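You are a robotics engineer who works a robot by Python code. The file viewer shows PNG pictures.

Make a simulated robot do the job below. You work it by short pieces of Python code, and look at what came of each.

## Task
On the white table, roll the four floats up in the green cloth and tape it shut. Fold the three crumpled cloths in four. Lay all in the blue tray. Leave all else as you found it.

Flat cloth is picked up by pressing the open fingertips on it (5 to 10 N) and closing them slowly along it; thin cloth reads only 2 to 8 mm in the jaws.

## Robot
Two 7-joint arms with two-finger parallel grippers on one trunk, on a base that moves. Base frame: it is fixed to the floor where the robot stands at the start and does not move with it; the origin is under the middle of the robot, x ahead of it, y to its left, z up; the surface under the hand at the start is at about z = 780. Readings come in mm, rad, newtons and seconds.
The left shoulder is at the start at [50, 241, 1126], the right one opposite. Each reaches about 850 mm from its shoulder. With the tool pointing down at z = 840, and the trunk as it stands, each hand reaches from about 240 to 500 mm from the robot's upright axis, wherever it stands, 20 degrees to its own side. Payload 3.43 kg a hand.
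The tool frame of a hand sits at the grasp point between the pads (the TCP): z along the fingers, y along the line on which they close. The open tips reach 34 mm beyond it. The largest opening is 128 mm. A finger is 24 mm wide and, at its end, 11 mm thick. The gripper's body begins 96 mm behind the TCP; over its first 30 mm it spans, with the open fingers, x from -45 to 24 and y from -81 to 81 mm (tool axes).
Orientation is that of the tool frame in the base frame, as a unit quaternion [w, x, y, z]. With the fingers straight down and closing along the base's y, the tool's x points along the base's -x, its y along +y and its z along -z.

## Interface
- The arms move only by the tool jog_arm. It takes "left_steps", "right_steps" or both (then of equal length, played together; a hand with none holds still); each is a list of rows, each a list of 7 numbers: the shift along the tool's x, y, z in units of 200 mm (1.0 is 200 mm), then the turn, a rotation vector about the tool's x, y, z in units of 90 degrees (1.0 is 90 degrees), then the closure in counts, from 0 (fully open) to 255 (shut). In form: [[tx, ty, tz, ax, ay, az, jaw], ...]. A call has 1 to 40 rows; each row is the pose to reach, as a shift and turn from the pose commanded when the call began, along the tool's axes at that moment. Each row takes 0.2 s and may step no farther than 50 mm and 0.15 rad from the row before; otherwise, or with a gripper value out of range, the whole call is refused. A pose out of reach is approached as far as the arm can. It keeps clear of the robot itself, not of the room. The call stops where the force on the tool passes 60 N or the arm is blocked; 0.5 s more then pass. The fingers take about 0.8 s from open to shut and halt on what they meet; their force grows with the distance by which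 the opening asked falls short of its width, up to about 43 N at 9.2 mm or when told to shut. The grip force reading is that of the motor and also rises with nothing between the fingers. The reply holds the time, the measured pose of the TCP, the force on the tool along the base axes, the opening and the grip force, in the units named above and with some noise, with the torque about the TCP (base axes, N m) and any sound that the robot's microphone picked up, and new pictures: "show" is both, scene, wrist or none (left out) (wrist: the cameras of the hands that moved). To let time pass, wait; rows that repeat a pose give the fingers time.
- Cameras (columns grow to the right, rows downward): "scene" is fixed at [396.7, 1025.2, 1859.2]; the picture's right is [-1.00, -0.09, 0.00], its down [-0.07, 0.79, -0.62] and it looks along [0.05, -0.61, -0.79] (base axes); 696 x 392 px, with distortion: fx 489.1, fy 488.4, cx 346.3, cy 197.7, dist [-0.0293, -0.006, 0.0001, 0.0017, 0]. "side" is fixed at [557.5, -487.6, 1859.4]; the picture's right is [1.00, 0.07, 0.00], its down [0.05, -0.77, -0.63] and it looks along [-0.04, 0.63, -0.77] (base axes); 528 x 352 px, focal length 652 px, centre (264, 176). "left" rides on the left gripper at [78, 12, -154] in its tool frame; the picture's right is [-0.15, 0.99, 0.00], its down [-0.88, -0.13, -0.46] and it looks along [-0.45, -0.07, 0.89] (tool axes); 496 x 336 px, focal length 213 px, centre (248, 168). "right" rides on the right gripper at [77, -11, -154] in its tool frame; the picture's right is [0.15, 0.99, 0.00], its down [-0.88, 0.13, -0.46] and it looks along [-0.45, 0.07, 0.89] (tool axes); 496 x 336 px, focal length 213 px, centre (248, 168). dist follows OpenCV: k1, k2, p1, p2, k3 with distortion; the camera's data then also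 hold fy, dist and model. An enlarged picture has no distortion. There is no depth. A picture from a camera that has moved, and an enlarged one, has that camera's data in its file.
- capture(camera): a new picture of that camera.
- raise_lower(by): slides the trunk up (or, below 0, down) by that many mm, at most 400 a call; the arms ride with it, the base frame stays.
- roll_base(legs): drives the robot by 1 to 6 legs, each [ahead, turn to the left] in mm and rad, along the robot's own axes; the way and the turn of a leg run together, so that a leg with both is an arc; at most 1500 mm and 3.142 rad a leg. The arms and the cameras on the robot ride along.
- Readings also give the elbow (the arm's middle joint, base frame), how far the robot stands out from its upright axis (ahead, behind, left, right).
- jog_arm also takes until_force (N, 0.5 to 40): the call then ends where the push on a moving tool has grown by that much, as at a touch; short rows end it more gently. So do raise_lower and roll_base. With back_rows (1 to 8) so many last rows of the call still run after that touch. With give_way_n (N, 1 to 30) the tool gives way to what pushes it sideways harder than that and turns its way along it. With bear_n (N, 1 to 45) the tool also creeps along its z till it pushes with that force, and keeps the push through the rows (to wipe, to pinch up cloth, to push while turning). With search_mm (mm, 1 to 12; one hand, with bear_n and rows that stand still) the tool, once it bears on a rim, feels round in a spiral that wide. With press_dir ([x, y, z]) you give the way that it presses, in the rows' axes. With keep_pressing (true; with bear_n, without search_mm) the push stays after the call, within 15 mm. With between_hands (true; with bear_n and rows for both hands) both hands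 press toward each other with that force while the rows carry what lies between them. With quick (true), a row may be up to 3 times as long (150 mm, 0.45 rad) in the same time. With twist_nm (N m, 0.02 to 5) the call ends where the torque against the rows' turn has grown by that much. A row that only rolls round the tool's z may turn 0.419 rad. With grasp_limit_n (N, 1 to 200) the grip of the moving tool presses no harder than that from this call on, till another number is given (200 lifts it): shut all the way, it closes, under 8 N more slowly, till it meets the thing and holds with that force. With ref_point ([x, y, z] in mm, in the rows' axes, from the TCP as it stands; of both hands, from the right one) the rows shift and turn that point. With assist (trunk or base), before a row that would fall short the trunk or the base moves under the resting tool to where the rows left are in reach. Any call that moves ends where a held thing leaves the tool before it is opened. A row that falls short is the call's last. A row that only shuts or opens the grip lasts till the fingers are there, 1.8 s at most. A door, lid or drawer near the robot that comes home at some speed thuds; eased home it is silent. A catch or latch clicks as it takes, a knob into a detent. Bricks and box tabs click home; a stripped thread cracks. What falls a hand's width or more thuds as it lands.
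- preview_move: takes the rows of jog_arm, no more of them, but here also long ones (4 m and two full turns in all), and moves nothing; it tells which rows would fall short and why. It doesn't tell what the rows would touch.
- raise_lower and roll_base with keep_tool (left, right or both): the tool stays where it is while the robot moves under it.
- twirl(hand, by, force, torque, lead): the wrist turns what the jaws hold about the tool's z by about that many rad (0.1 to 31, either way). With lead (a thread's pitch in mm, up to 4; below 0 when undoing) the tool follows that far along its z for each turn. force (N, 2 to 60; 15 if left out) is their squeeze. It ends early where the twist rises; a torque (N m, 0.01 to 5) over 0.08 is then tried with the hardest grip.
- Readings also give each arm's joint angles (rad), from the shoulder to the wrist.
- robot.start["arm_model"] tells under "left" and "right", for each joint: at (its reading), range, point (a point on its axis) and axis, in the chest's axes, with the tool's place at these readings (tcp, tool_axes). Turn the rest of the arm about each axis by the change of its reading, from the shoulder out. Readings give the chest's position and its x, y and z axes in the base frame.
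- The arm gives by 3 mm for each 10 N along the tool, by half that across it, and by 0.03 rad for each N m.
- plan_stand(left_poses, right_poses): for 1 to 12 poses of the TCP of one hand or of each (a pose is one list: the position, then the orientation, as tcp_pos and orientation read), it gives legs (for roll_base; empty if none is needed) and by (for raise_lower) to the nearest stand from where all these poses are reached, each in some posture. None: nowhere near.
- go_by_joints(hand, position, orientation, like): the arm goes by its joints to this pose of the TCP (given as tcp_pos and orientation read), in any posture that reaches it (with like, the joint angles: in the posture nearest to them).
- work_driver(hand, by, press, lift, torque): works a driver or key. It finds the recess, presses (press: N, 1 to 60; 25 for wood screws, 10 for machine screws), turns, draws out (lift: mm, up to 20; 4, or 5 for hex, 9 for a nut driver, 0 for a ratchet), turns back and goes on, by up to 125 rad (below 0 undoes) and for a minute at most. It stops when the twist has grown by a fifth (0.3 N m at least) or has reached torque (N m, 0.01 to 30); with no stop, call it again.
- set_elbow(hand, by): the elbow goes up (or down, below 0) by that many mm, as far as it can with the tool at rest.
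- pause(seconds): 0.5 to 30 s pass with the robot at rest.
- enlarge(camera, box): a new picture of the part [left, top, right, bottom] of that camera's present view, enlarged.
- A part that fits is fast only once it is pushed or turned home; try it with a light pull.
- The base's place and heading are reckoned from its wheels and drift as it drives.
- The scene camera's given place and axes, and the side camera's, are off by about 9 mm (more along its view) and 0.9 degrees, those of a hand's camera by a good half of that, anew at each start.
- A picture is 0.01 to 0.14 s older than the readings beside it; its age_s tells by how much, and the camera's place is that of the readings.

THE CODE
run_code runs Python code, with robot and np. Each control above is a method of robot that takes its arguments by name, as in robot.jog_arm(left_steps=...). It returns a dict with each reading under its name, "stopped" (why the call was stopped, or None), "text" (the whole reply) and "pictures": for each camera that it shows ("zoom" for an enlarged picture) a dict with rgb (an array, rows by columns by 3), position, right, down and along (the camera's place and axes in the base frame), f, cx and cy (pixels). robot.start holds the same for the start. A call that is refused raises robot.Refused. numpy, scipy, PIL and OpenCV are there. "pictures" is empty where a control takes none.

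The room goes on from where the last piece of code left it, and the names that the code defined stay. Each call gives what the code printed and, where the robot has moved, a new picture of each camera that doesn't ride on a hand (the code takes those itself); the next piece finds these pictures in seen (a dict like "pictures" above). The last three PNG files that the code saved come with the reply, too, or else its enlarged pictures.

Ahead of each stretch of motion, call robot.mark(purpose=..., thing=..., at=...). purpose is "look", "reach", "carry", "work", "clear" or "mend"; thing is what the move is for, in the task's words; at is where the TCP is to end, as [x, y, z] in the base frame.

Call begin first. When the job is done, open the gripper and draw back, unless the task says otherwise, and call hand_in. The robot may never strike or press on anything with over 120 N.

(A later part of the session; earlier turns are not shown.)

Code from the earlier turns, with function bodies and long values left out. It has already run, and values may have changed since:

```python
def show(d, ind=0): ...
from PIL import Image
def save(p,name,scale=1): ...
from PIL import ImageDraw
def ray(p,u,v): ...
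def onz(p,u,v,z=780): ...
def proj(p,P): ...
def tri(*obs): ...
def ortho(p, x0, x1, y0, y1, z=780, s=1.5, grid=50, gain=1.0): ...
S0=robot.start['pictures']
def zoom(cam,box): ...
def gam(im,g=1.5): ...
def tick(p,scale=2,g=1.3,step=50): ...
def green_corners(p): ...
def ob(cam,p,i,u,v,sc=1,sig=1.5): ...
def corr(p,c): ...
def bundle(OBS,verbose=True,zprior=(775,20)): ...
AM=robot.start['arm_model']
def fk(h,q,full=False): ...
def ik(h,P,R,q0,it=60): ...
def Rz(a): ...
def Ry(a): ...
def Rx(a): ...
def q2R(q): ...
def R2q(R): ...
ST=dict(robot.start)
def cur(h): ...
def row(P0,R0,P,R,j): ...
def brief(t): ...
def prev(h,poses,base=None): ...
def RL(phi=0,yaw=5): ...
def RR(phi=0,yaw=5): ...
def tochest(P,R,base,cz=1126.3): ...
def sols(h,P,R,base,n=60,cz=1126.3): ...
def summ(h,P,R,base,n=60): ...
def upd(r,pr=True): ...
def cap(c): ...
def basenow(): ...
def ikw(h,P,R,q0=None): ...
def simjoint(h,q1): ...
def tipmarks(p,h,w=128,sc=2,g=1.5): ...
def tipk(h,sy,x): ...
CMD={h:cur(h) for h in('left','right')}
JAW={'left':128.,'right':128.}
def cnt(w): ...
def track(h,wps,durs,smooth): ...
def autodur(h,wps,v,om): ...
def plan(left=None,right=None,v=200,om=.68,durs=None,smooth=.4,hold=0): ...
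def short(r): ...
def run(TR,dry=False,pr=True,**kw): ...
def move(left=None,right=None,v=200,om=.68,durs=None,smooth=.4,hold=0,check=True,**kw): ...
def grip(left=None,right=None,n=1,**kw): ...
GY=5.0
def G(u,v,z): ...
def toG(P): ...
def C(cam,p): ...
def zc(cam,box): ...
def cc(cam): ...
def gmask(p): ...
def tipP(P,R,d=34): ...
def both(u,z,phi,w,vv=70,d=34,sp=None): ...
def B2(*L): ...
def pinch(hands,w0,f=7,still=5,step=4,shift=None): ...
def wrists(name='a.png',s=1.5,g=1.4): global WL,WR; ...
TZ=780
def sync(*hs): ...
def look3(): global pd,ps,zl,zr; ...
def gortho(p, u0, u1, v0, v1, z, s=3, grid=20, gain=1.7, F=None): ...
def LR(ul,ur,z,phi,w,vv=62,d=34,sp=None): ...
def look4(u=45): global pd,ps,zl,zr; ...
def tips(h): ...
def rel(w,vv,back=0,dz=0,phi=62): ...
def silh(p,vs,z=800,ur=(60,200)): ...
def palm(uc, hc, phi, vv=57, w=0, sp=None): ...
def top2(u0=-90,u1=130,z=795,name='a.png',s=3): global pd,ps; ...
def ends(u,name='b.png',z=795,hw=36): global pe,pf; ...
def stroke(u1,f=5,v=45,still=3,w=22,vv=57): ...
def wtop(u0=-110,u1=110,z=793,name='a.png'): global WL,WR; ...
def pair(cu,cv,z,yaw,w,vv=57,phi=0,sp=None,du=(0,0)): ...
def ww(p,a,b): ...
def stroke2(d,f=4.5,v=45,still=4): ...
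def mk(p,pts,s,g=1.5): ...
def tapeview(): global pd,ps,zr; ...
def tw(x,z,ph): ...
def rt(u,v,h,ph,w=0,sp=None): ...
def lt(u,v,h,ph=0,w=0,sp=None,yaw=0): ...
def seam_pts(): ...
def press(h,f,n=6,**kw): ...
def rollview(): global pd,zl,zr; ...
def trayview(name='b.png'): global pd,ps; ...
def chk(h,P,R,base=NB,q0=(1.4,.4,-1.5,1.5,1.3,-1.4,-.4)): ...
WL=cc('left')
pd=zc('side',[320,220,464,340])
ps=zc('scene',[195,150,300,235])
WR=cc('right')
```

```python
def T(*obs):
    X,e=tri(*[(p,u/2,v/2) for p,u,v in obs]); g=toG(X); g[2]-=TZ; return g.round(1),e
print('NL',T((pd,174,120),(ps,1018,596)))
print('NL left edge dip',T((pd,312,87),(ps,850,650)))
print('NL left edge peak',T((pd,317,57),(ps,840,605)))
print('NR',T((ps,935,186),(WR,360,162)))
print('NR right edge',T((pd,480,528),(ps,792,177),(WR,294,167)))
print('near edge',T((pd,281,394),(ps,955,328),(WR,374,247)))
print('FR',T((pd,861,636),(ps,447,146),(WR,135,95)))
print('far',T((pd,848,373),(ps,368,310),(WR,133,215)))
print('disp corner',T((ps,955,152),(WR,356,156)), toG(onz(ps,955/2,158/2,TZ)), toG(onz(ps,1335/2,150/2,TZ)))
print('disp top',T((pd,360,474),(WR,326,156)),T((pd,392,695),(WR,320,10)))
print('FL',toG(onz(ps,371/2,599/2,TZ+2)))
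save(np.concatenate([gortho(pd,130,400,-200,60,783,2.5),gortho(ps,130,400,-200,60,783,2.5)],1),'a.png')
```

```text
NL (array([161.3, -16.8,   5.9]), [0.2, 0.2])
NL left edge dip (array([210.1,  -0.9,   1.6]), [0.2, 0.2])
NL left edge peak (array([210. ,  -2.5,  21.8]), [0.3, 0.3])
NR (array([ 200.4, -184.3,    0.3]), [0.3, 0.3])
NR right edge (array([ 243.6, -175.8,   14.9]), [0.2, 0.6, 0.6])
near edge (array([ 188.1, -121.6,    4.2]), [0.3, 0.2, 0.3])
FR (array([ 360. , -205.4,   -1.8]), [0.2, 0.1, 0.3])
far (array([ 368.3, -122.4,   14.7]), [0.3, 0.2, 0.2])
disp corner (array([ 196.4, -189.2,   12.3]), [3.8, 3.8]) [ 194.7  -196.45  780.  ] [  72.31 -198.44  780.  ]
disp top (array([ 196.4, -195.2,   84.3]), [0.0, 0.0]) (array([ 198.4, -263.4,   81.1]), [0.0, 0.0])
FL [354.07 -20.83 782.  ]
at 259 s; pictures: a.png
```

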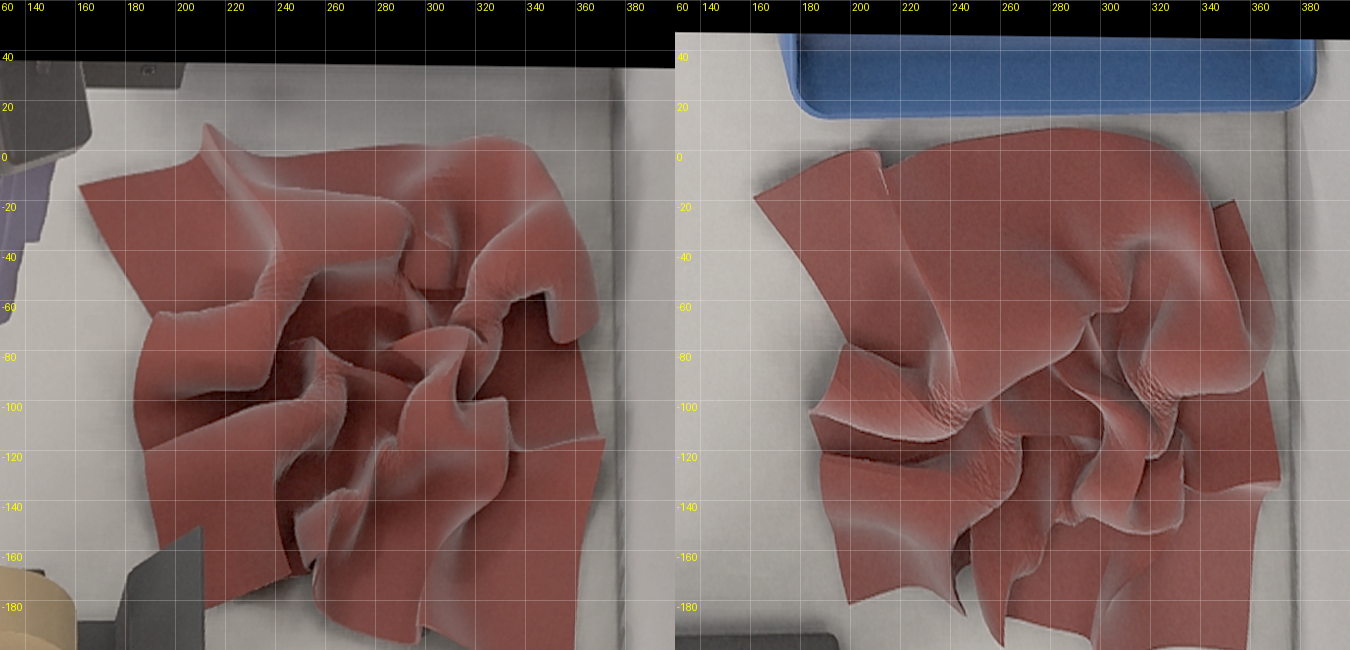

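```python
print(np.round(AM['left']['range'],2).tolist()); print(np.round(AM['right']['range'],2).tolist())
def ck(h,wp,dz=0,q0=None):
    p,r=tochest(wp[0],wp[1],basenow(),ST['chest position'][2]+dz)
    q,e=ik(h,p,r,(1.5,.5,-1.5,1.4,1.5,-1.4,-.5) if q0 is None else q0,200); lo,hi=np.array(AM[h]['range']).T
    return f"{h[0]} e={e:.3f} m={min((q-lo).min(),(hi-q).min()):.2f} q={q.round(2).tolist()}"
for dz in (0,100):
  for u,h,ph in ((0,300,0),(0,300,20),(0,300,35),(60,300,0),(60,300,20),(150,140,0),(20,2,0)):
    a,b=pair(u,15,TZ+h,0,0,125,ph); print(dz,u,h,ph,ck('left',a,dz),ck('right',b,dz))
for dz in (0,100):
  for h in (2,150):
    a,b=pair(70,15,TZ+h,-90,0,57,0); print('2nd',dz,h,ck('left',a,dz),ck('right',b,dz))
  for u,h,ph in ((320,140,30),(300,140,20),(190,5,0),(190,5,25)):
    a,b=pair(u,112,TZ+h,0,0,57,ph); print('tray',dz,u,h,ph,ck('left',a,dz),ck('right',b,dz))
```

```text
[[-1.15, 2.97], [-0.4, 2.57], [-2.57, 2.57], [0.03, 2.51], [-2.86, 2.86], [-2.01, 2.01], [-3.0, 3.0]]
[[-1.15, 2.97], [-0.4, 2.57], [-2.57, 2.57], [0.03, 2.51], [-2.86, 2.86], [-2.01, 2.01], [-3.0, 3.0]]
0 0 300 0 l e=0.000 m=0.04 q=[1.93, 0.61, -1.27, 1.8, 2.01, -1.97, -0.25] r e=0.000 m=0.06 q=[1.93, 0.52, -1.27, 1.78, 2.01, -1.95, -0.16]
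0 0 300 20 l e=0.001 m=0.16 q=[2.0, 0.7, -1.25, 2.14, 1.83, -1.85, -0.1] r e=0.000 m=0.16 q=[2.0, 0.58, -1.25, 2.1, 1.82, -1.85, 0.0]
0 0 300 35 l e=0.000 m=0.14 q=[2.04, 0.73, -1.25, 2.38, 1.66, -1.8, 0.06] r e=0.000 m=0.18 q=[2.04, 0.59, -1.26, 2.33, 1.65, -1.83, 0.17]
0 60 300 0 l e=0.000 m=0.03 q=[1.92, 0.53, -1.33, 1.57, 1.9, -1.98, -0.43] r e=0.000 m=0.04 q=[1.92, 0.45, -1.32, 1.55, 1.9, -1.96, -0.36]
0 60 300 20 l e=0.000 m=0.19 q=[1.96, 0.66, -1.31, 1.95, 1.71, -1.82, -0.27] r e=0.000 m=0.18 q=[1.97, 0.56, -1.31, 1.92, 1.71, -1.83, -0.18]
0 150 140 0 l e=0.000 m=0.31 q=[1.65, 0.47, -1.5, 1.4, 1.62, -1.69, -0.65] r e=0.000 m=0.31 q=[1.65, 0.41, -1.49, 1.38, 1.62, -1.69, -0.59]
0 20 2 0 l e=0.000 m=0.54 q=[1.42, 0.69, -1.64, 1.97, 1.4, -1.47, -0.28] r e=0.000 m=0.53 q=[1.42, 0.59, -1.64, 1.94, 1.4, -1.47, -0.19]
100 0 300 0 l e=0.000 m=0.21 q=[1.76, 0.68, -1.37, 1.99, 1.84, -1.8, -0.22] r e=0.000 m=0.22 q=[1.76, 0.58, -1.37, 1.96, 1.84, -1.79, -0.13]
100 0 300 20 l e=0.000 m=0.18 q=[1.82, 0.75, -1.39, 2.33, 1.6, -1.7, -0.01] r e=0.000 m=0.22 q=[1.82, 0.62, -1.39, 2.29, 1.59, -1.72, 0.1]
100 0 300 35 l e=0.051 m=0.02 q=[1.73, 0.7, -1.33, 2.49, 1.34, -1.8, 0.15] r e=0.009 m=0.02 q=[1.83, 0.57, -1.44, 2.49, 1.35, -1.77, 0.32]
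100 60 300 0 l e=0.000 m=0.20 q=[1.75, 0.61, -1.41, 1.76, 1.77, -1.8, -0.4] r e=0.000 m=0.21 q=[1.75, 0.53, -1.4, 1.73, 1.77, -1.8, -0.32]
100 60 300 20 l e=0.000 m=0.34 q=[1.79, 0.72, -1.43, 2.13, 1.52, -1.66, -0.18] r e=0.000 m=0.33 q=[1.8, 0.62, -1.44, 2.1, 1.52, -1.68, -0.09]
100 150 140 0 l e=0.000 m=0.48 q=[1.5, 0.48, -1.57, 1.41, 1.51, -1.52, -0.65] r e=0.000 m=0.48 q=[1.5, 0.42, -1.57, 1.39, 1.51, -1.53, -0.58]
100 20 2 0 l e=0.001 m=0.68 q=[1.25, 0.64, -1.75, 1.84, 1.21, -1.29, -0.31] r e=0.001 m=0.70 q=[1.25, 0.55, -1.75, 1.81, 1.21, -1.31, -0.22]
2nd 0 2 l e=0.000 m=0.55 q=[1.45, 0.17, -1.64, 1.28, 1.48, -1.45, -2.03] r e=0.000 m=0.46 q=[1.36, 0.2, -1.58, 1.7, 1.36, -1.55, 1.52]
2nd 0 150 l e=0.000 m=0.31 q=[1.67, 0.17, -1.48, 1.28, 1.64, -1.7, -2.03] r e=0.001 m=0.29 q=[1.65, 0.19, -1.43, 1.7, 1.67, -1.72, 1.54]
tray 0 320 140 30 l e=0.000 m=0.76 q=[1.61, 0.47, -1.55, 1.24, 1.22, -1.25, -0.76] r e=0.000 m=0.20 q=[1.63, -0.21, -1.59, 0.64, 1.22, -1.26, -0.65]
tray 0 300 140 20 l e=0.000 m=0.62 q=[1.63, 0.4, -1.52, 1.08, 1.37, -1.39, -0.88] r e=0.006 m=0.02 q=[1.66, -0.38, -1.57, 0.24, 1.41, -1.36, -0.92]
tray 0 190 5 0 l e=0.001 m=0.55 q=[1.45, 0.44, -1.59, 1.18, 1.49, -1.46, -0.83] r e=0.001 m=0.15 q=[1.44, -0.25, -1.59, 0.53, 1.5, -1.47, -0.77]
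tray 0 190 5 25 l e=0.000 m=0.76 q=[1.43, 0.68, -1.69, 1.75, 1.01, -1.2, -0.38] r e=0.001 m=0.41 q=[1.46, 0.01, -1.75, 1.3, 1.07, -1.29, -0.14]
2nd 100 2 l e=0.000 m=0.51 q=[1.3, 0.11, -1.73, 1.13, 1.4, -1.29, -2.09] r e=0.000 m=0.58 q=[1.17, 0.17, -1.66, 1.57, 1.17, -1.42, 1.46]
2nd 100 150 l e=0.000 m=0.47 q=[1.52, 0.18, -1.59, 1.31, 1.53, -1.53, -2.02] r e=0.000 m=0.40 q=[1.45, 0.2, -1.53, 1.73, 1.46, -1.61, 1.54]
tray 100 320 140 30 l e=0.000 m=0.86 q=[1.45, 0.45, -1.61, 1.21, 1.11, -1.08, -0.69] r e=0.001 m=0.17 q=[1.46, -0.23, -1.66, 0.59, 1.13, -1.11, -0.61]
tray 100 300 140 20 l e=0.000 m=0.78 q=[1.48, 0.39, -1.58, 1.08, 1.28, -1.22, -0.85] r e=0.007 m=0.02 q=[1.47, -0.38, -1.57, 0.24, 1.29, -1.21, -0.88]
tray 100 190 5 0 l e=0.000 m=0.72 q=[1.28, 0.37, -1.64, 1.03, 1.43, -1.29, -0.9] r e=0.024 m=0.02 q=[1.25, -0.38, -1.57, 0.23, 1.38, -1.29, -0.92]
tray 100 190 5 25 l e=0.000 m=0.81 q=[1.25, 0.61, -1.76, 1.59, 0.84, -1.03, -0.33] r e=0.000 m=0.35 q=[1.27, -0.05, -1.82, 1.12, 0.93, -1.14, -0.14]
at 259 s; pictures: none, as the robot has not moved
```

```python
def hp(h,u,v,z,ph=0,w=0,yaw=0,sp=None):
    R=(RL if h=='left' else RR)(ph,GY+yaw); x=(tipP(G(u,v,TZ+z),R),R,w); return x if sp is None else x+(sp,)
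robot.mark(purpose='carry',thing='taped roll of floats, to the far side of the blue tray',at=lt(302,328,9,18)[0].tolist())
r=move(left=[lt(270,335,48,18,0,160),lt(266,328,10,18,0,90),lt(280,328,9,18,0,60),lt(302,328,9,18,0,40)])
trayview()
```

```text
t=261.9 stopped=None
 left [730.6, 601.7, 821.9] err=[ 0.1 -0.2  0.6] F=[-1.1, 0.7, -0.1] w=0.0 g=33.1 q=[1.35, 0.61, -1.4, 0.94, 1.3, -1.2, -1.24]
 right [572.1, 108.5, 964.1] err=[0.6 0.4 0.1] F=[-0.6, 1.2, 1.0] w=34.0 g=0.1 q=[1.8, 0.62, -1.65, 1.7, 1.77, -1.61, -0.48]
 left joints allow a turn about the tool's z of: [1.745, -4.363]
at 262 s; pictures: scene, side, b.png
```

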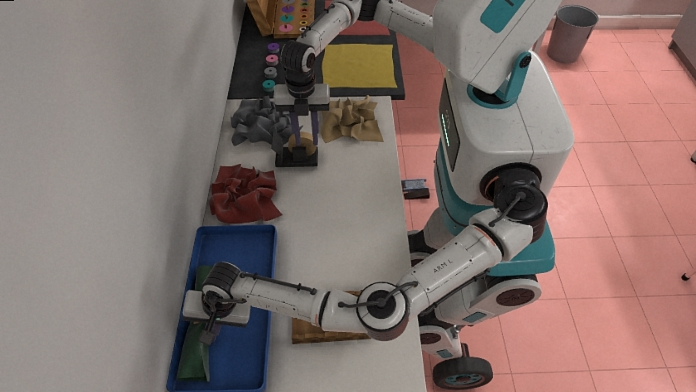

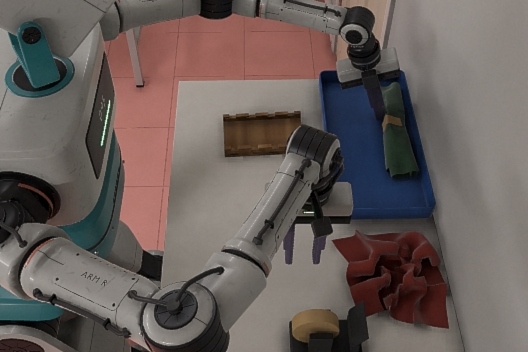

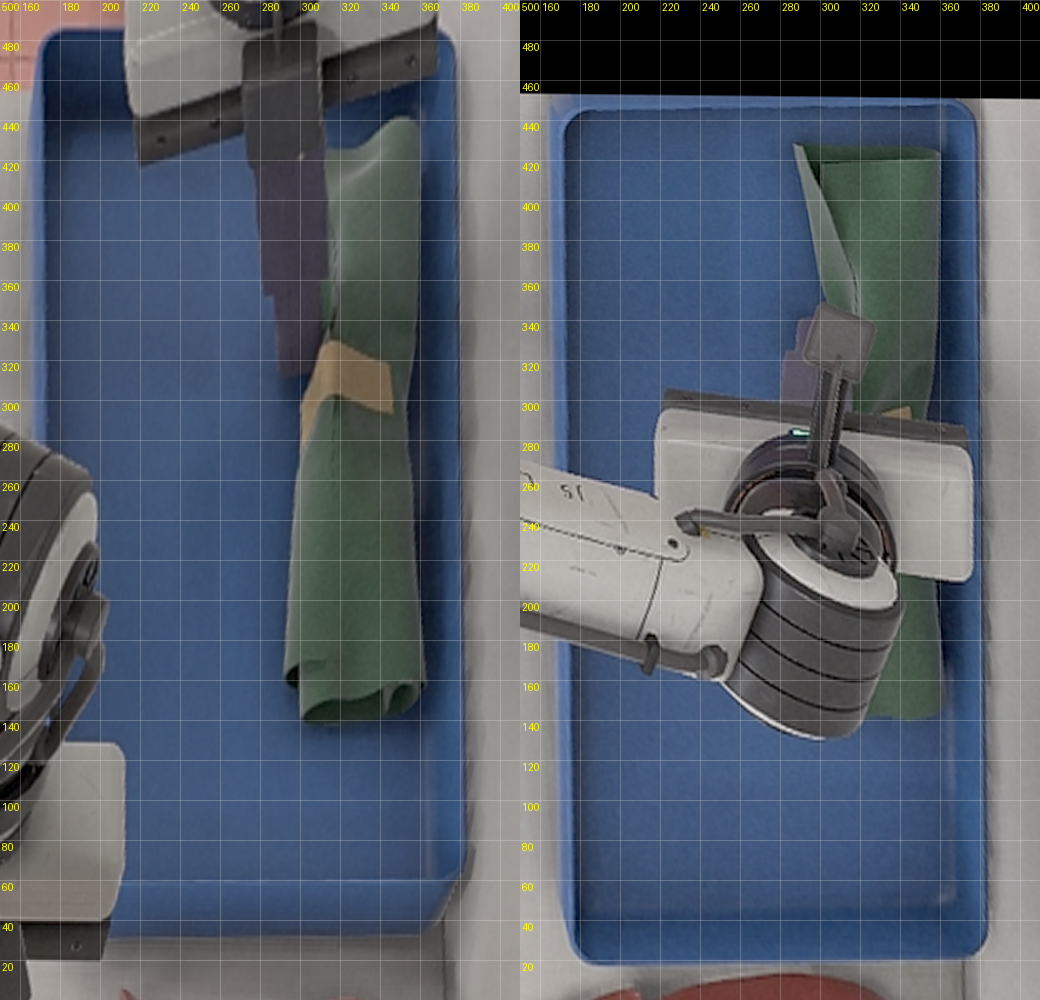

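```python
NLp=(180.7,-20.1); NRp=(214,-169.5)
L=[hp('left',285,318,70,16,22,0,170),hp('left',190,20,85,3,22,22,260),hp('left',*NLp,50,0,22,28,150),hp('left',*NLp,22,0,22,28,90)]
Rr=[hp('right',110,-152,140,0,30,1),hp('right',205,-163,105,0,22,7),hp('right',213,-168,60,0,22,8),hp('right',*NRp,22,0,22,8)]
print(ck('left',L[-1]),ck('right',Rr[-1]))
robot.mark(purpose='reach',thing='near corners of the red crumpled cloth',at=L[-1][0].tolist())
r=move(left=L,right=Rr)
wrists('a.png',1.5,1.6)
zl=zc('left',[170,90,330,200]); zr=zc('right',[170,90,330,200])
save(np.concatenate([tick(zl,1.5,1.7),tick(zr,1.5,1.7)],1),'b.png')
```

```text
l e=0.000 m=0.34 q=[1.47, -0.06, -1.58, 0.84, 1.49, -1.5, -0.19] r e=0.000 m=0.52 q=[1.48, 0.39, -1.58, 1.07, 1.52, -1.49, -1.03]
t=265.3 stopped=None
 left [650.0, 245.5, 835.5] err=[-0.5  0.1 -0.5] F=[1.3, 0.9, 1.9] w=22.0 g=0.1 q=[1.4, -0.07, -1.43, 0.84, 1.35, -1.57, -0.2]
 right [696.6, 99.5, 835.3] err=[-0.1 -0.  -0.7] F=[0.0, 1.1, 0.2] w=22.0 g=0.0 q=[1.55, 0.38, -1.73, 1.04, 1.64, -1.43, -1.03]
 left joints allow a turn about the tool's z of: [2.793, -3.142]
 right joints allow a turn about the tool's z of: [4.014, -1.92]
at 265 s; pictures: scene, side, a.png, b.png
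```

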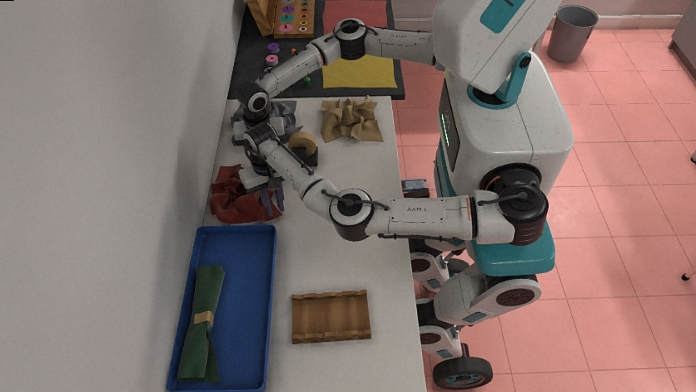

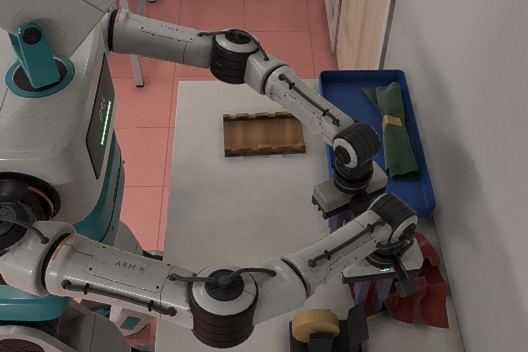

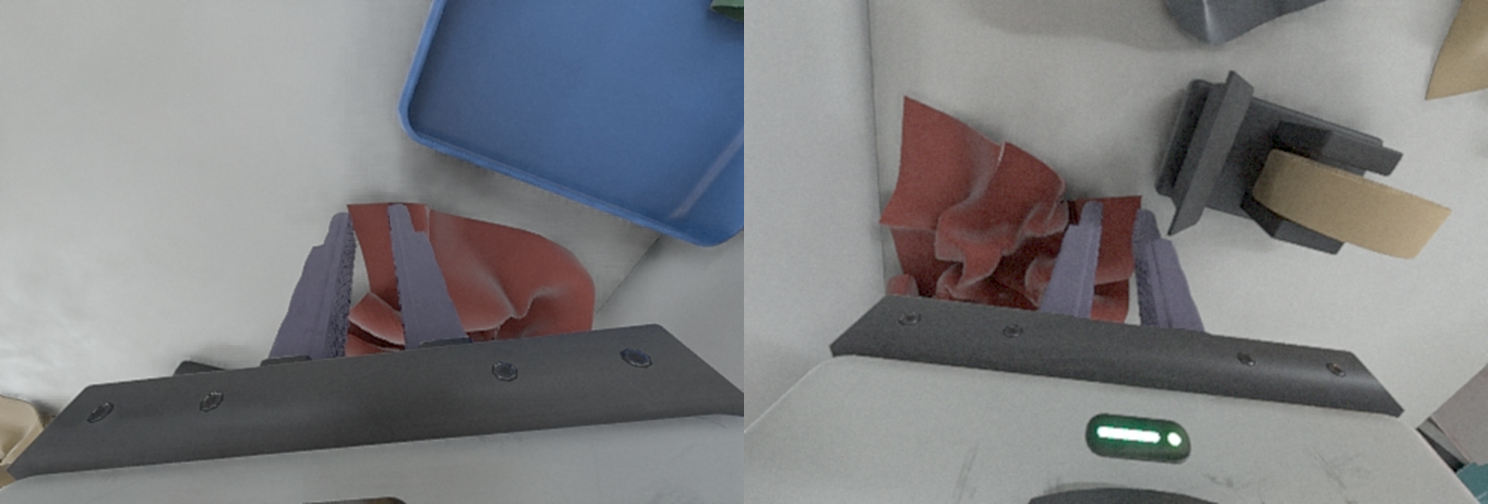

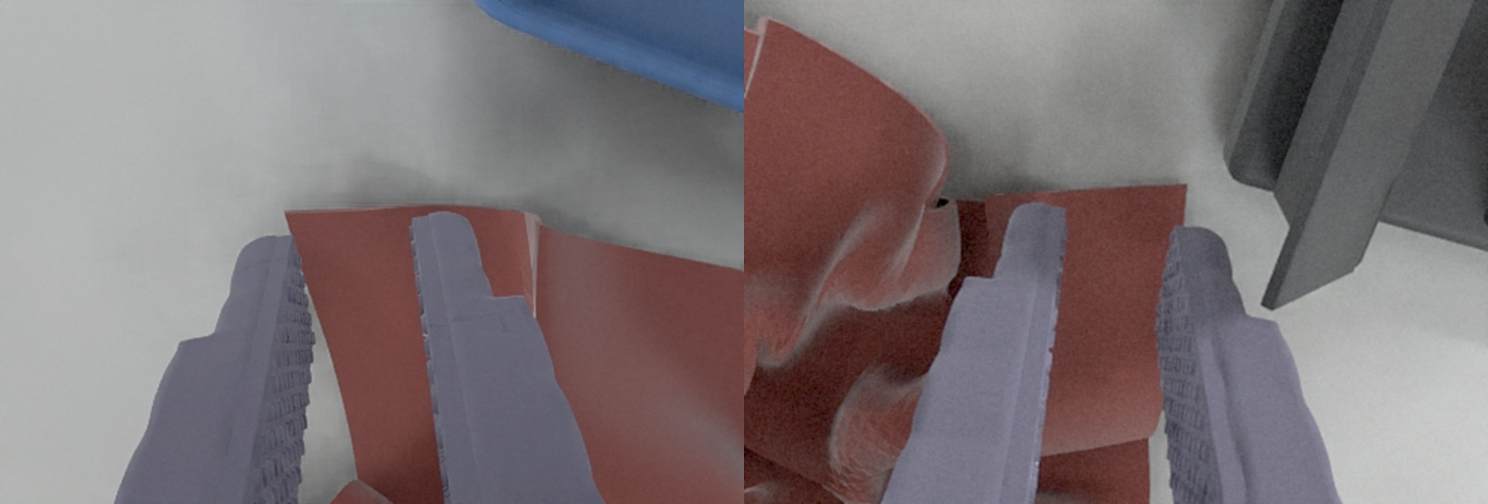

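```python
def foot(p,wp,s,g=1.7,w=None,img=None):
    im=Image.fromarray(tick(p,s,g) if img is None else img); d=ImageDraw.Draw(im)
    P,R=wp[0],wp[1]; w=wp[2] if w is None else w
    for sg in(1,-1):
        pts=[P+R@np.array([x,sg*y,34]) for x,y in((-12,w/2),(12,w/2),(12,w/2+11),(-12,w/2+11),(-12,w/2))]
        d.line([tuple(x) for x in proj(p,pts)*s],fill='cyan')
    return np.array(im)
a=hp('left',*NLp,3,0,22,28); b=hp('right',*NRp,1,0,22,8)
save(np.concatenate([foot(zl,a,1.5),foot(zr,b,1.5)],1),'b.png')
```

```text
at 265 s; pictures: b.png
```

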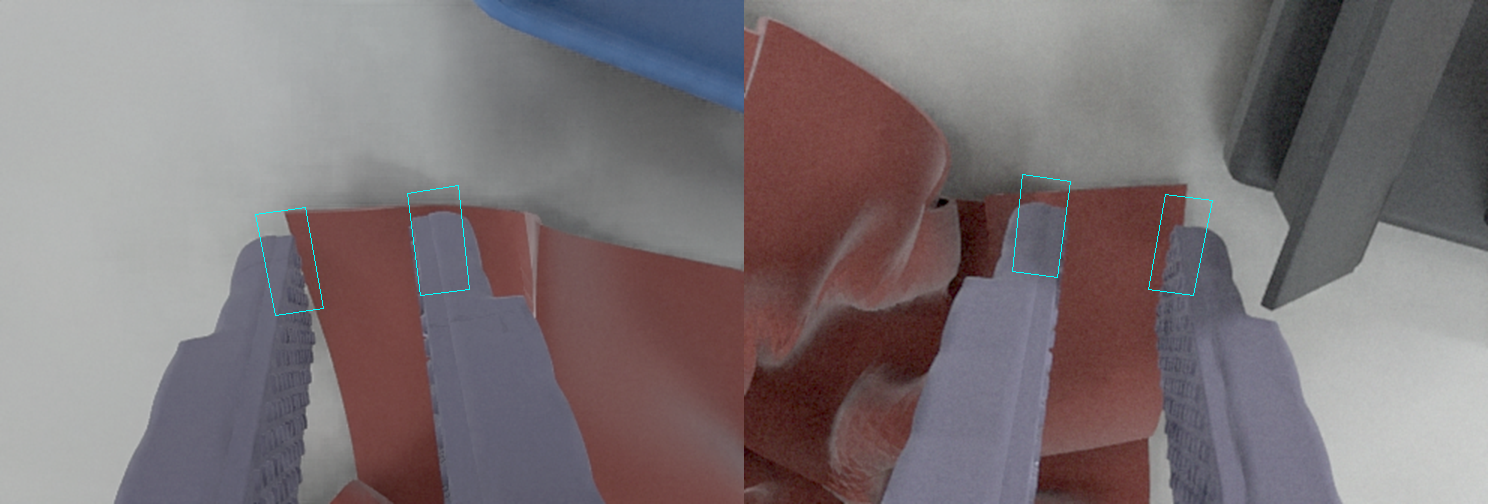

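```python
NLp=(182,-20.6); NRp=(215,-169)
a=hp('left',*NLp,3,0,22,28,60); b=hp('right',*NRp,3,0,22,8,60)
robot.mark(purpose='reach',thing='near corners of the red crumpled cloth',at=a[0].tolist())
r=move(left=[a],right=[b],smooth=.3,pr=False)
def pinch2(hands,w0,f=7,still=4):
    TR={h:[(*CMD[h],w0)]*still+[(*CMD[h],w) for w in ([12] if w0>=20 else [])+[0,0]] for h in hands}
    return run(TR,bear_n=f)
r=pinch2(['left','right'],22)
zl=zc('left',[170,90,330,200]); zr=zc('right',[170,90,330,200])
save(np.concatenate([tick(zl,1.5,1.7),tick(zr,1.5,1.7)],1),'b.png')
```

```text
t=269.0 stopped=None
 left [651.6, 244.6, 815.6] err=[0. 0. 0.] F=[0.5, 0.9, 6.5] w=0.0 g=33.1 q=[1.37, -0.08, -1.44, 0.8, 1.32, -1.53, -0.22]
 right [697.7, 100.4, 816.9] err=[0. 0. 0.] F=[1.9, 1.3, 7.6] w=0.0 g=33.0 q=[1.51, 0.38, -1.73, 1.03, 1.62, -1.39, -1.04]
 left_mean force: [-0.21, 0.8, 6.01]
 right_mean force: [1.2, 1.02, 6.35]
 left joints allow a turn about the tool's z of: [2.793, -3.316]
 right joints allow a turn about the tool's z of: [4.014, -1.92]
at 269 s; pictures: scene, side, b.png
```

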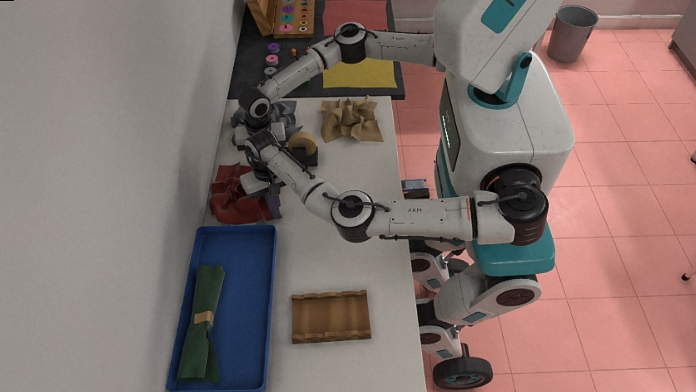

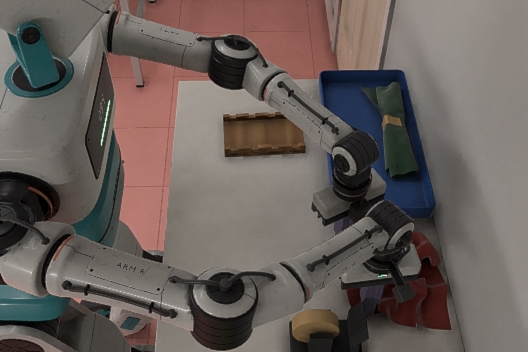

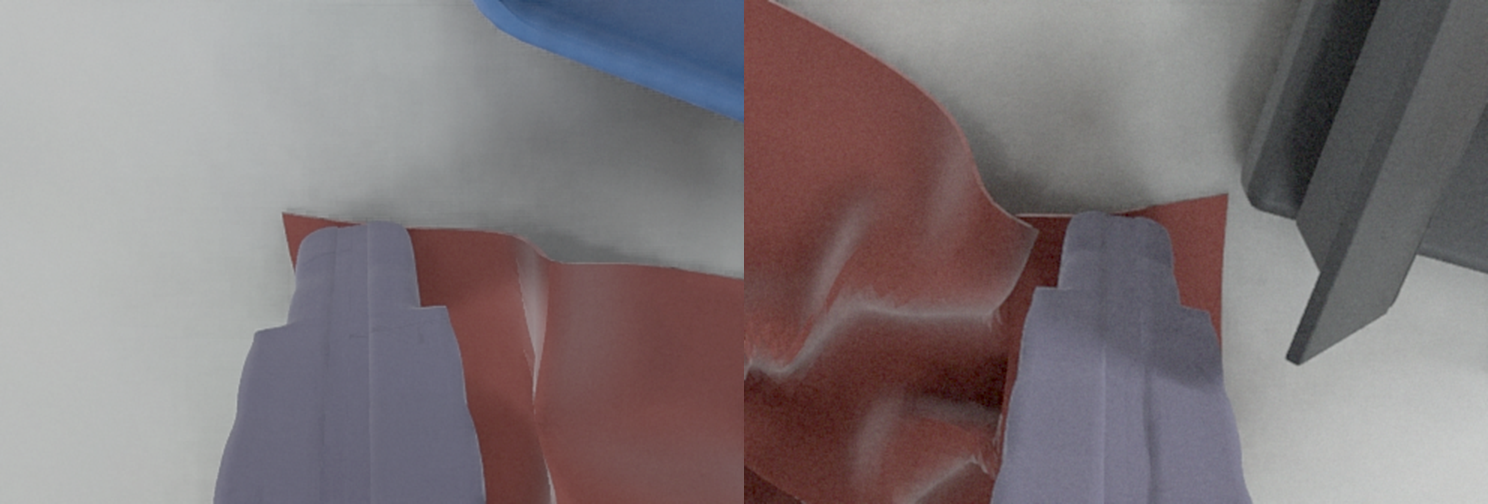

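```python
def sl(h,u,v,yaw,w=None,sp=None):
    return hp(h,u,v,tips(h)[2]-TZ,0,JAW[h] if w is None else w,yaw,sp)
L=[sl('left',125,8,20),sl('left',10,70,10),sl('left',-95,122,0)]
Rr=[sl('right',145,-145,6),sl('right',15,-115,3),sl('right',-95,-93,0)]
robot.mark(purpose='work',thing='red cloth: slide it to the free area and spread it',at=L[-1][0].tolist())
r=move(left=L,right=Rr,v=120,bear_n=7)
def top(u0=-160,u1=220,v0=-190,v1=210,z=783,s=2,name='a.png'):
    global pd,ps
    def bx(cam):
        uv=proj(C(cam,S0[cam]),[G(u,v,z) for u in(u0,u1) for v in(v0,v1)]); 
        H,W=S0[cam]['rgb'].shape[:2]
        return [max(0,uv[:,0].min()),max(0,uv[:,1].min()),min(W,uv[:,0].max()),min(H,uv[:,1].max())]
    pd=zc('side',bx('side')); ps=zc('scene',bx('scene'))
    save(np.concatenate([gortho(pd,u0,u1,v0,v1,z,s),gortho(ps,u0,u1,v0,v1,z,s)],1),name)
top(); wrists('b.png',1.5,1.6)
```

```text
t=272.7 stopped=None
 left [364.9, 362.7, 815.6] err=[0. 0. 0.] F=[3.4, 0.1, 7.5] w=0.0 g=33.7 q=[1.18, 0.7, -1.49, 2.35, 1.24, -1.65, 0.04]
 right [382.7, 148.7, 816.5] err=[0. 0. 0.] F=[3.2, -0.4, 8.7] w=0.0 g=33.8 q=[1.46, 0.55, -1.75, 2.31, 1.33, -1.46, 0.21]
 left joints allow a turn about the tool's z of: [3.142, -3.142]
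 right joints allow a turn about the tool's z of: [2.967, -3.142]
at 273 s; pictures: scene, side, a.png, b.png
```

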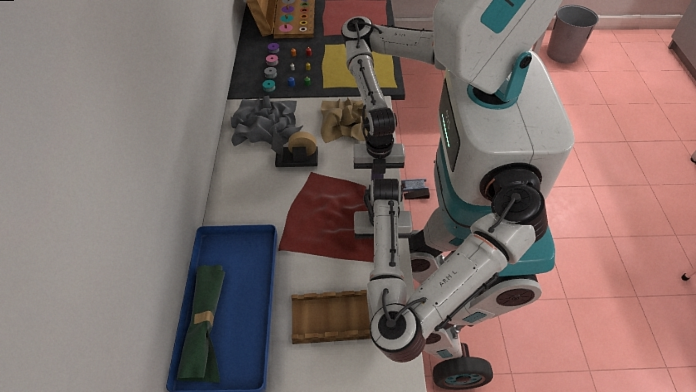

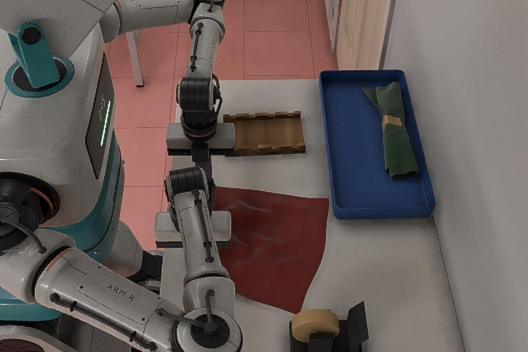

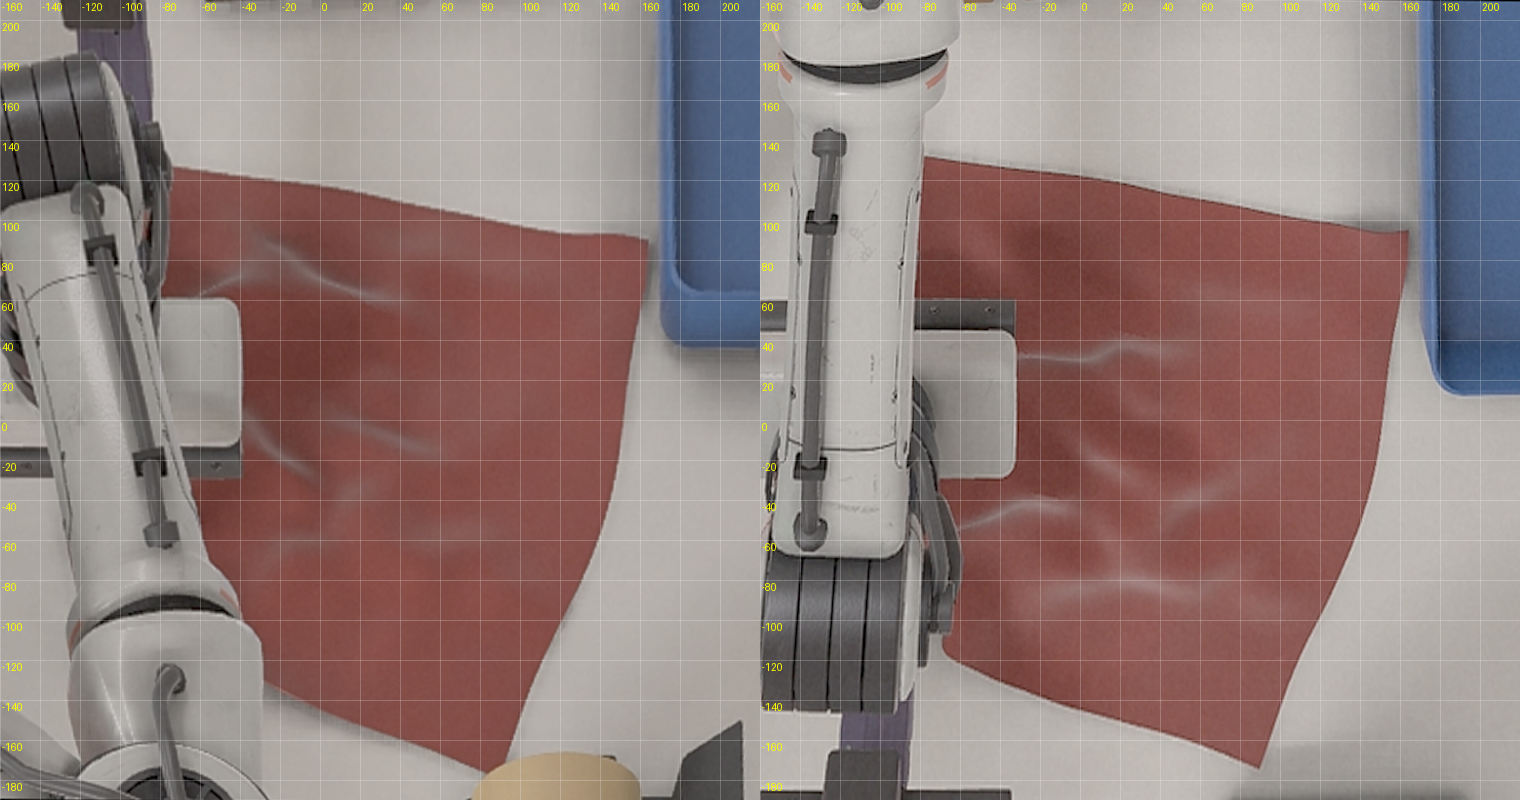

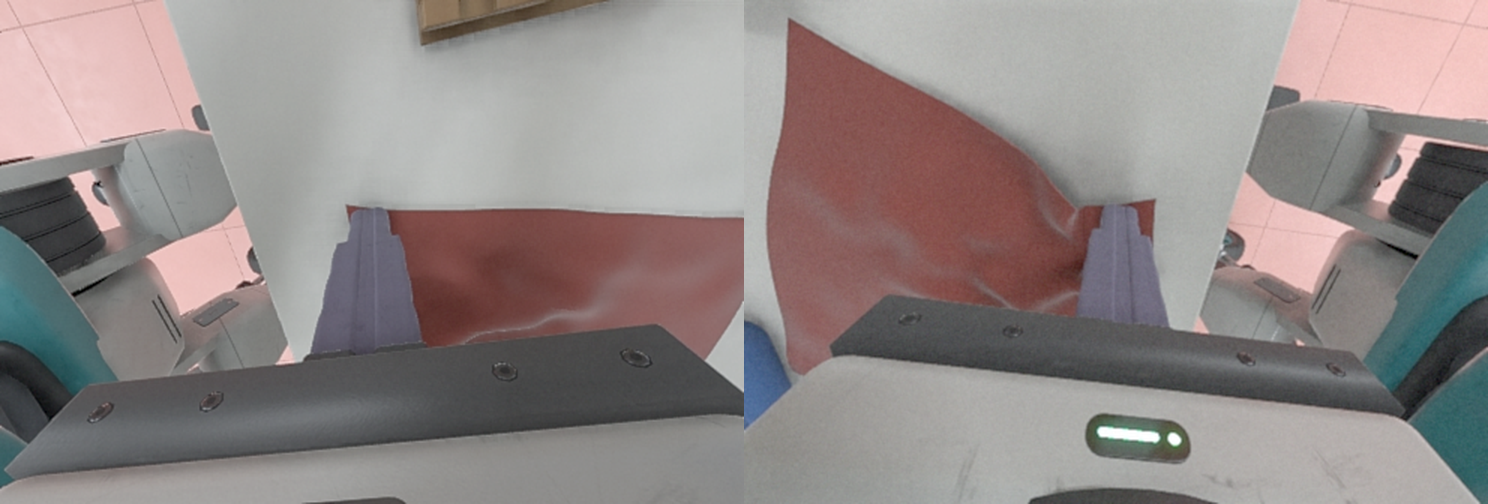

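```python
zr=zc('right',[140,70,330,210]); zl=zc('left',[190,90,380,230])
save(np.concatenate([tick(zl,1.6,1.9),tick(zr,1.6,1.9)],1),'b.png')
save(np.concatenate([gortho(WL,-150,190,0,170,782,3),gortho(WR,-150,190,-200,0,782,3)],0),'a.png')
p=zc('side',[150,180,260,300]); save(tick(p,2,1.9),'c.png')
```

```text
at 273 s; pictures: b.png, a.png, c.png
```

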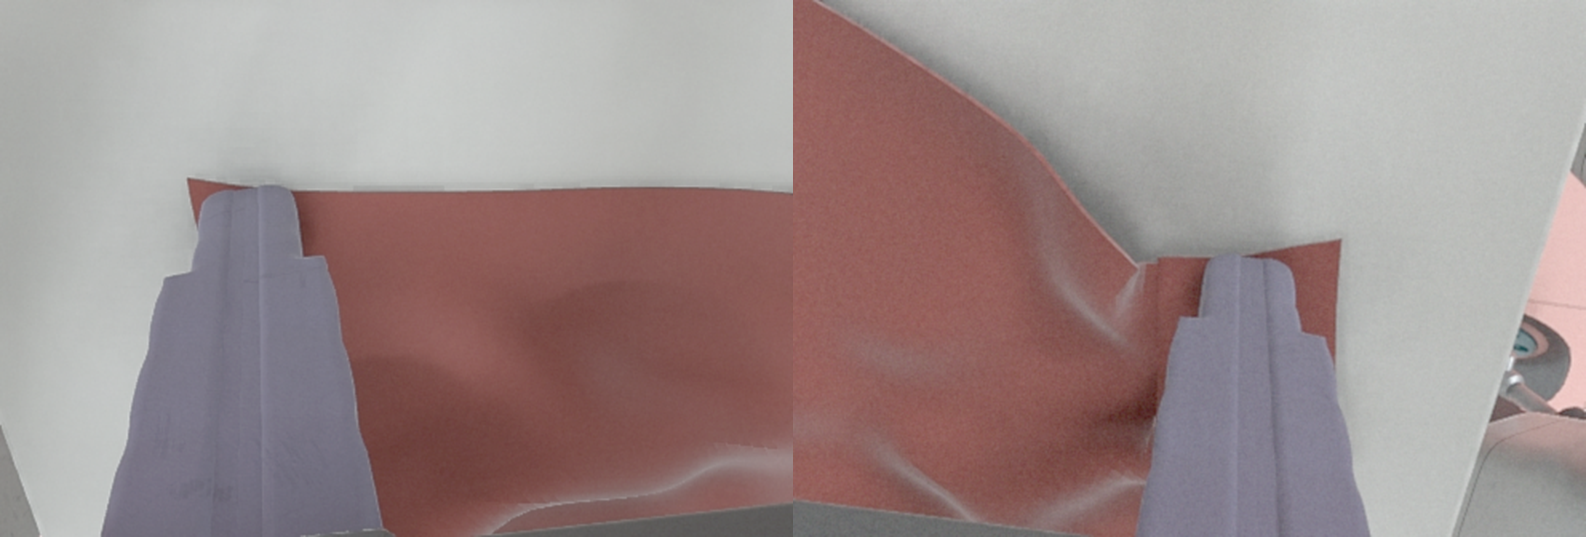

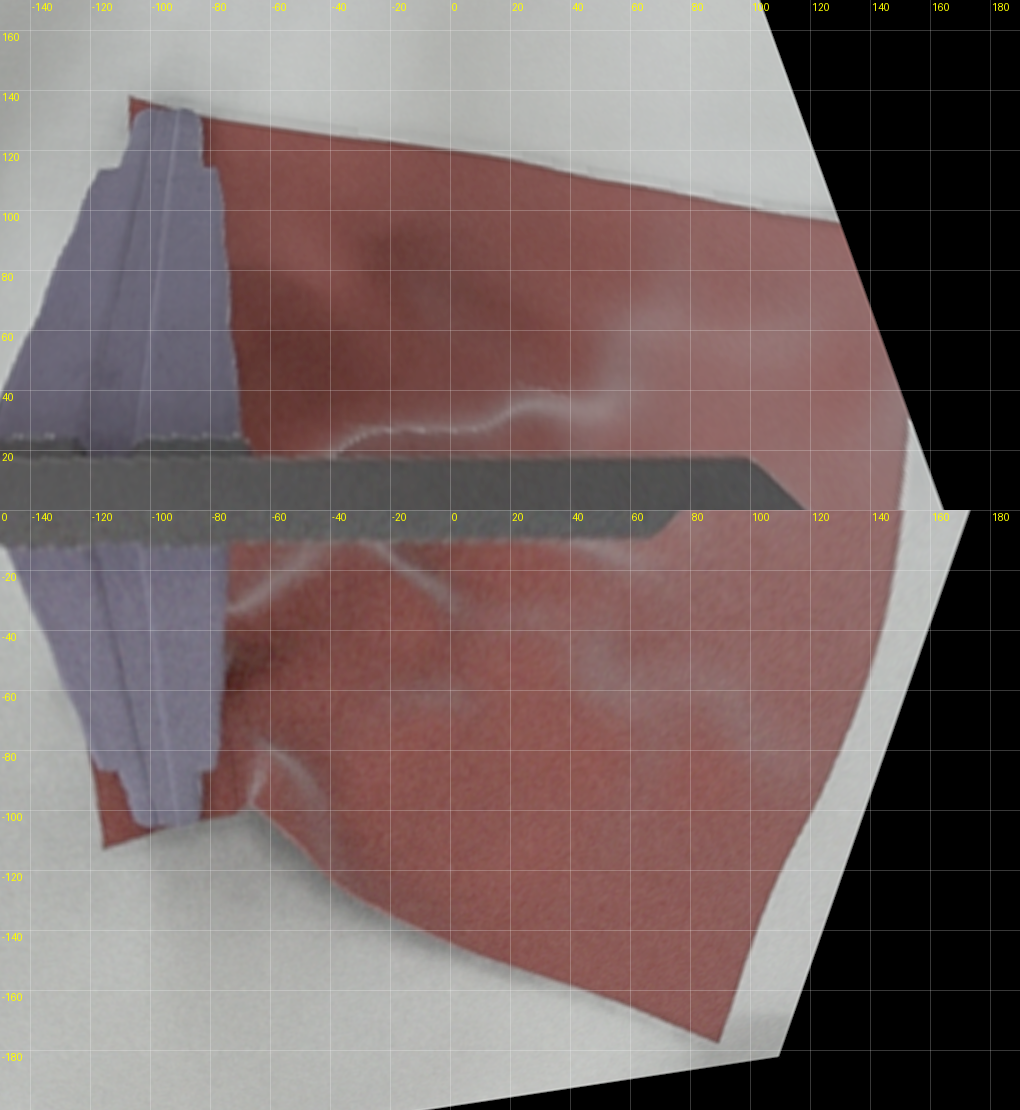

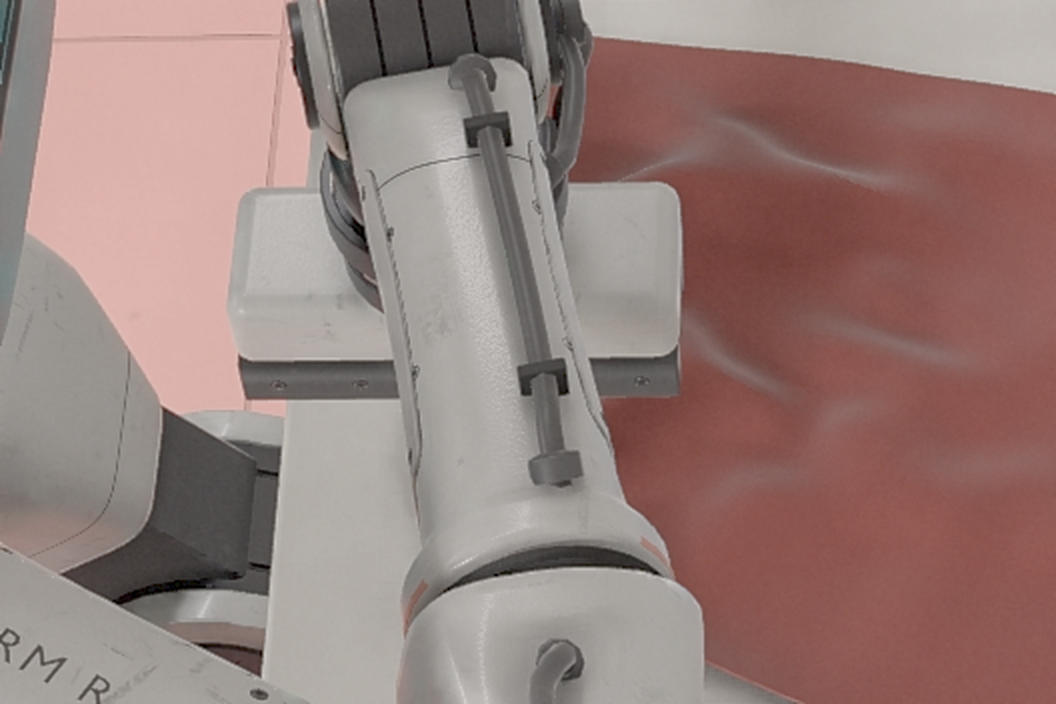

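```python
robot.mark(purpose='work',thing='red cloth: pull its near edge taut',at=sl('left',-97,138,0)[0].tolist())
r=move(left=[sl('left',-97,138,0)],right=[sl('right',-104,-103,-5)],v=50,bear_n=6,smooth=.3)
print(tips('left'),tips('right'))
zr=zc('right',[140,70,330,210]); zl=zc('left',[190,90,380,230])
save(np.concatenate([tick(zl,1.6,1.9),tick(zr,1.6,1.9)],1),'b.png')
L=[hp('left',-97,138,25,0,0,0,100),hp('left',-30,130,60,0,30,-4),hp('left',20,112,55,0,44,-8)]
Rr=[hp('right',-104,-103,25,0,0,-5,100),hp('right',-70,-112,60,0,30,-10),hp('right',-35,-120,55,0,44,-14)]
robot.mark(purpose='reach',thing='middles of the side edges of the red cloth',at=L[-1][0].tolist())
r=move(left=L,right=Rr); sync()
top(); WL=cc('left'); WR=cc('right')
save(np.concatenate([gortho(WL,-150,190,0,170,782,3),gortho(WR,-150,190,-200,0,782,3)],0),'c.png')
```

```text
t=274.0 stopped=None
 left [358.7, 378.5, 815.7] err=[0. 0. 0.] F=[1.5, -1.6, 5.7] w=0.0 g=32.7 q=[1.18, 0.76, -1.49, 2.39, 1.24, -1.65, 0.02]
 right [373.1, 138.0, 816.7] err=[0. 0. 0.] F=[0.7, 3.0, 6.1] w=0.0 g=33.3 q=[1.44, 0.59, -1.75, 2.35, 1.32, -1.47, 0.32]
 left joints allow a turn about the tool's z of: [3.142, -3.142]
 right joints allow a turn about the tool's z of: [2.793, -3.316]
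[-98.39 137.98 781.7 ] [-105.19 -102.84  782.7 ]
t=275.9 stopped=None
 left [479.3, 363.0, 866.9] err=[ 0.4 -0.  -2.1] F=[-0.1, 0.8, 2.0] w=44.0 g=0.0 q=[1.34, 0.59, -1.38, 1.96, 1.42, -1.71, -0.38]
 right [444.4, 127.0, 867.1] err=[ 0.1 -0.1 -1.9] F=[-0.5, 0.2, 0.8] w=44.5 g=0.1 q=[1.54, 0.66, -1.62, 2.18, 1.52, -1.53, 0.2]
 left joints allow a turn about the tool's z of: [2.618, -3.491]
 right joints allow a turn about the tool's z of: [2.793, -3.142]
at 276 s; pictures: scene, side, b.png, a.png, c.png
```

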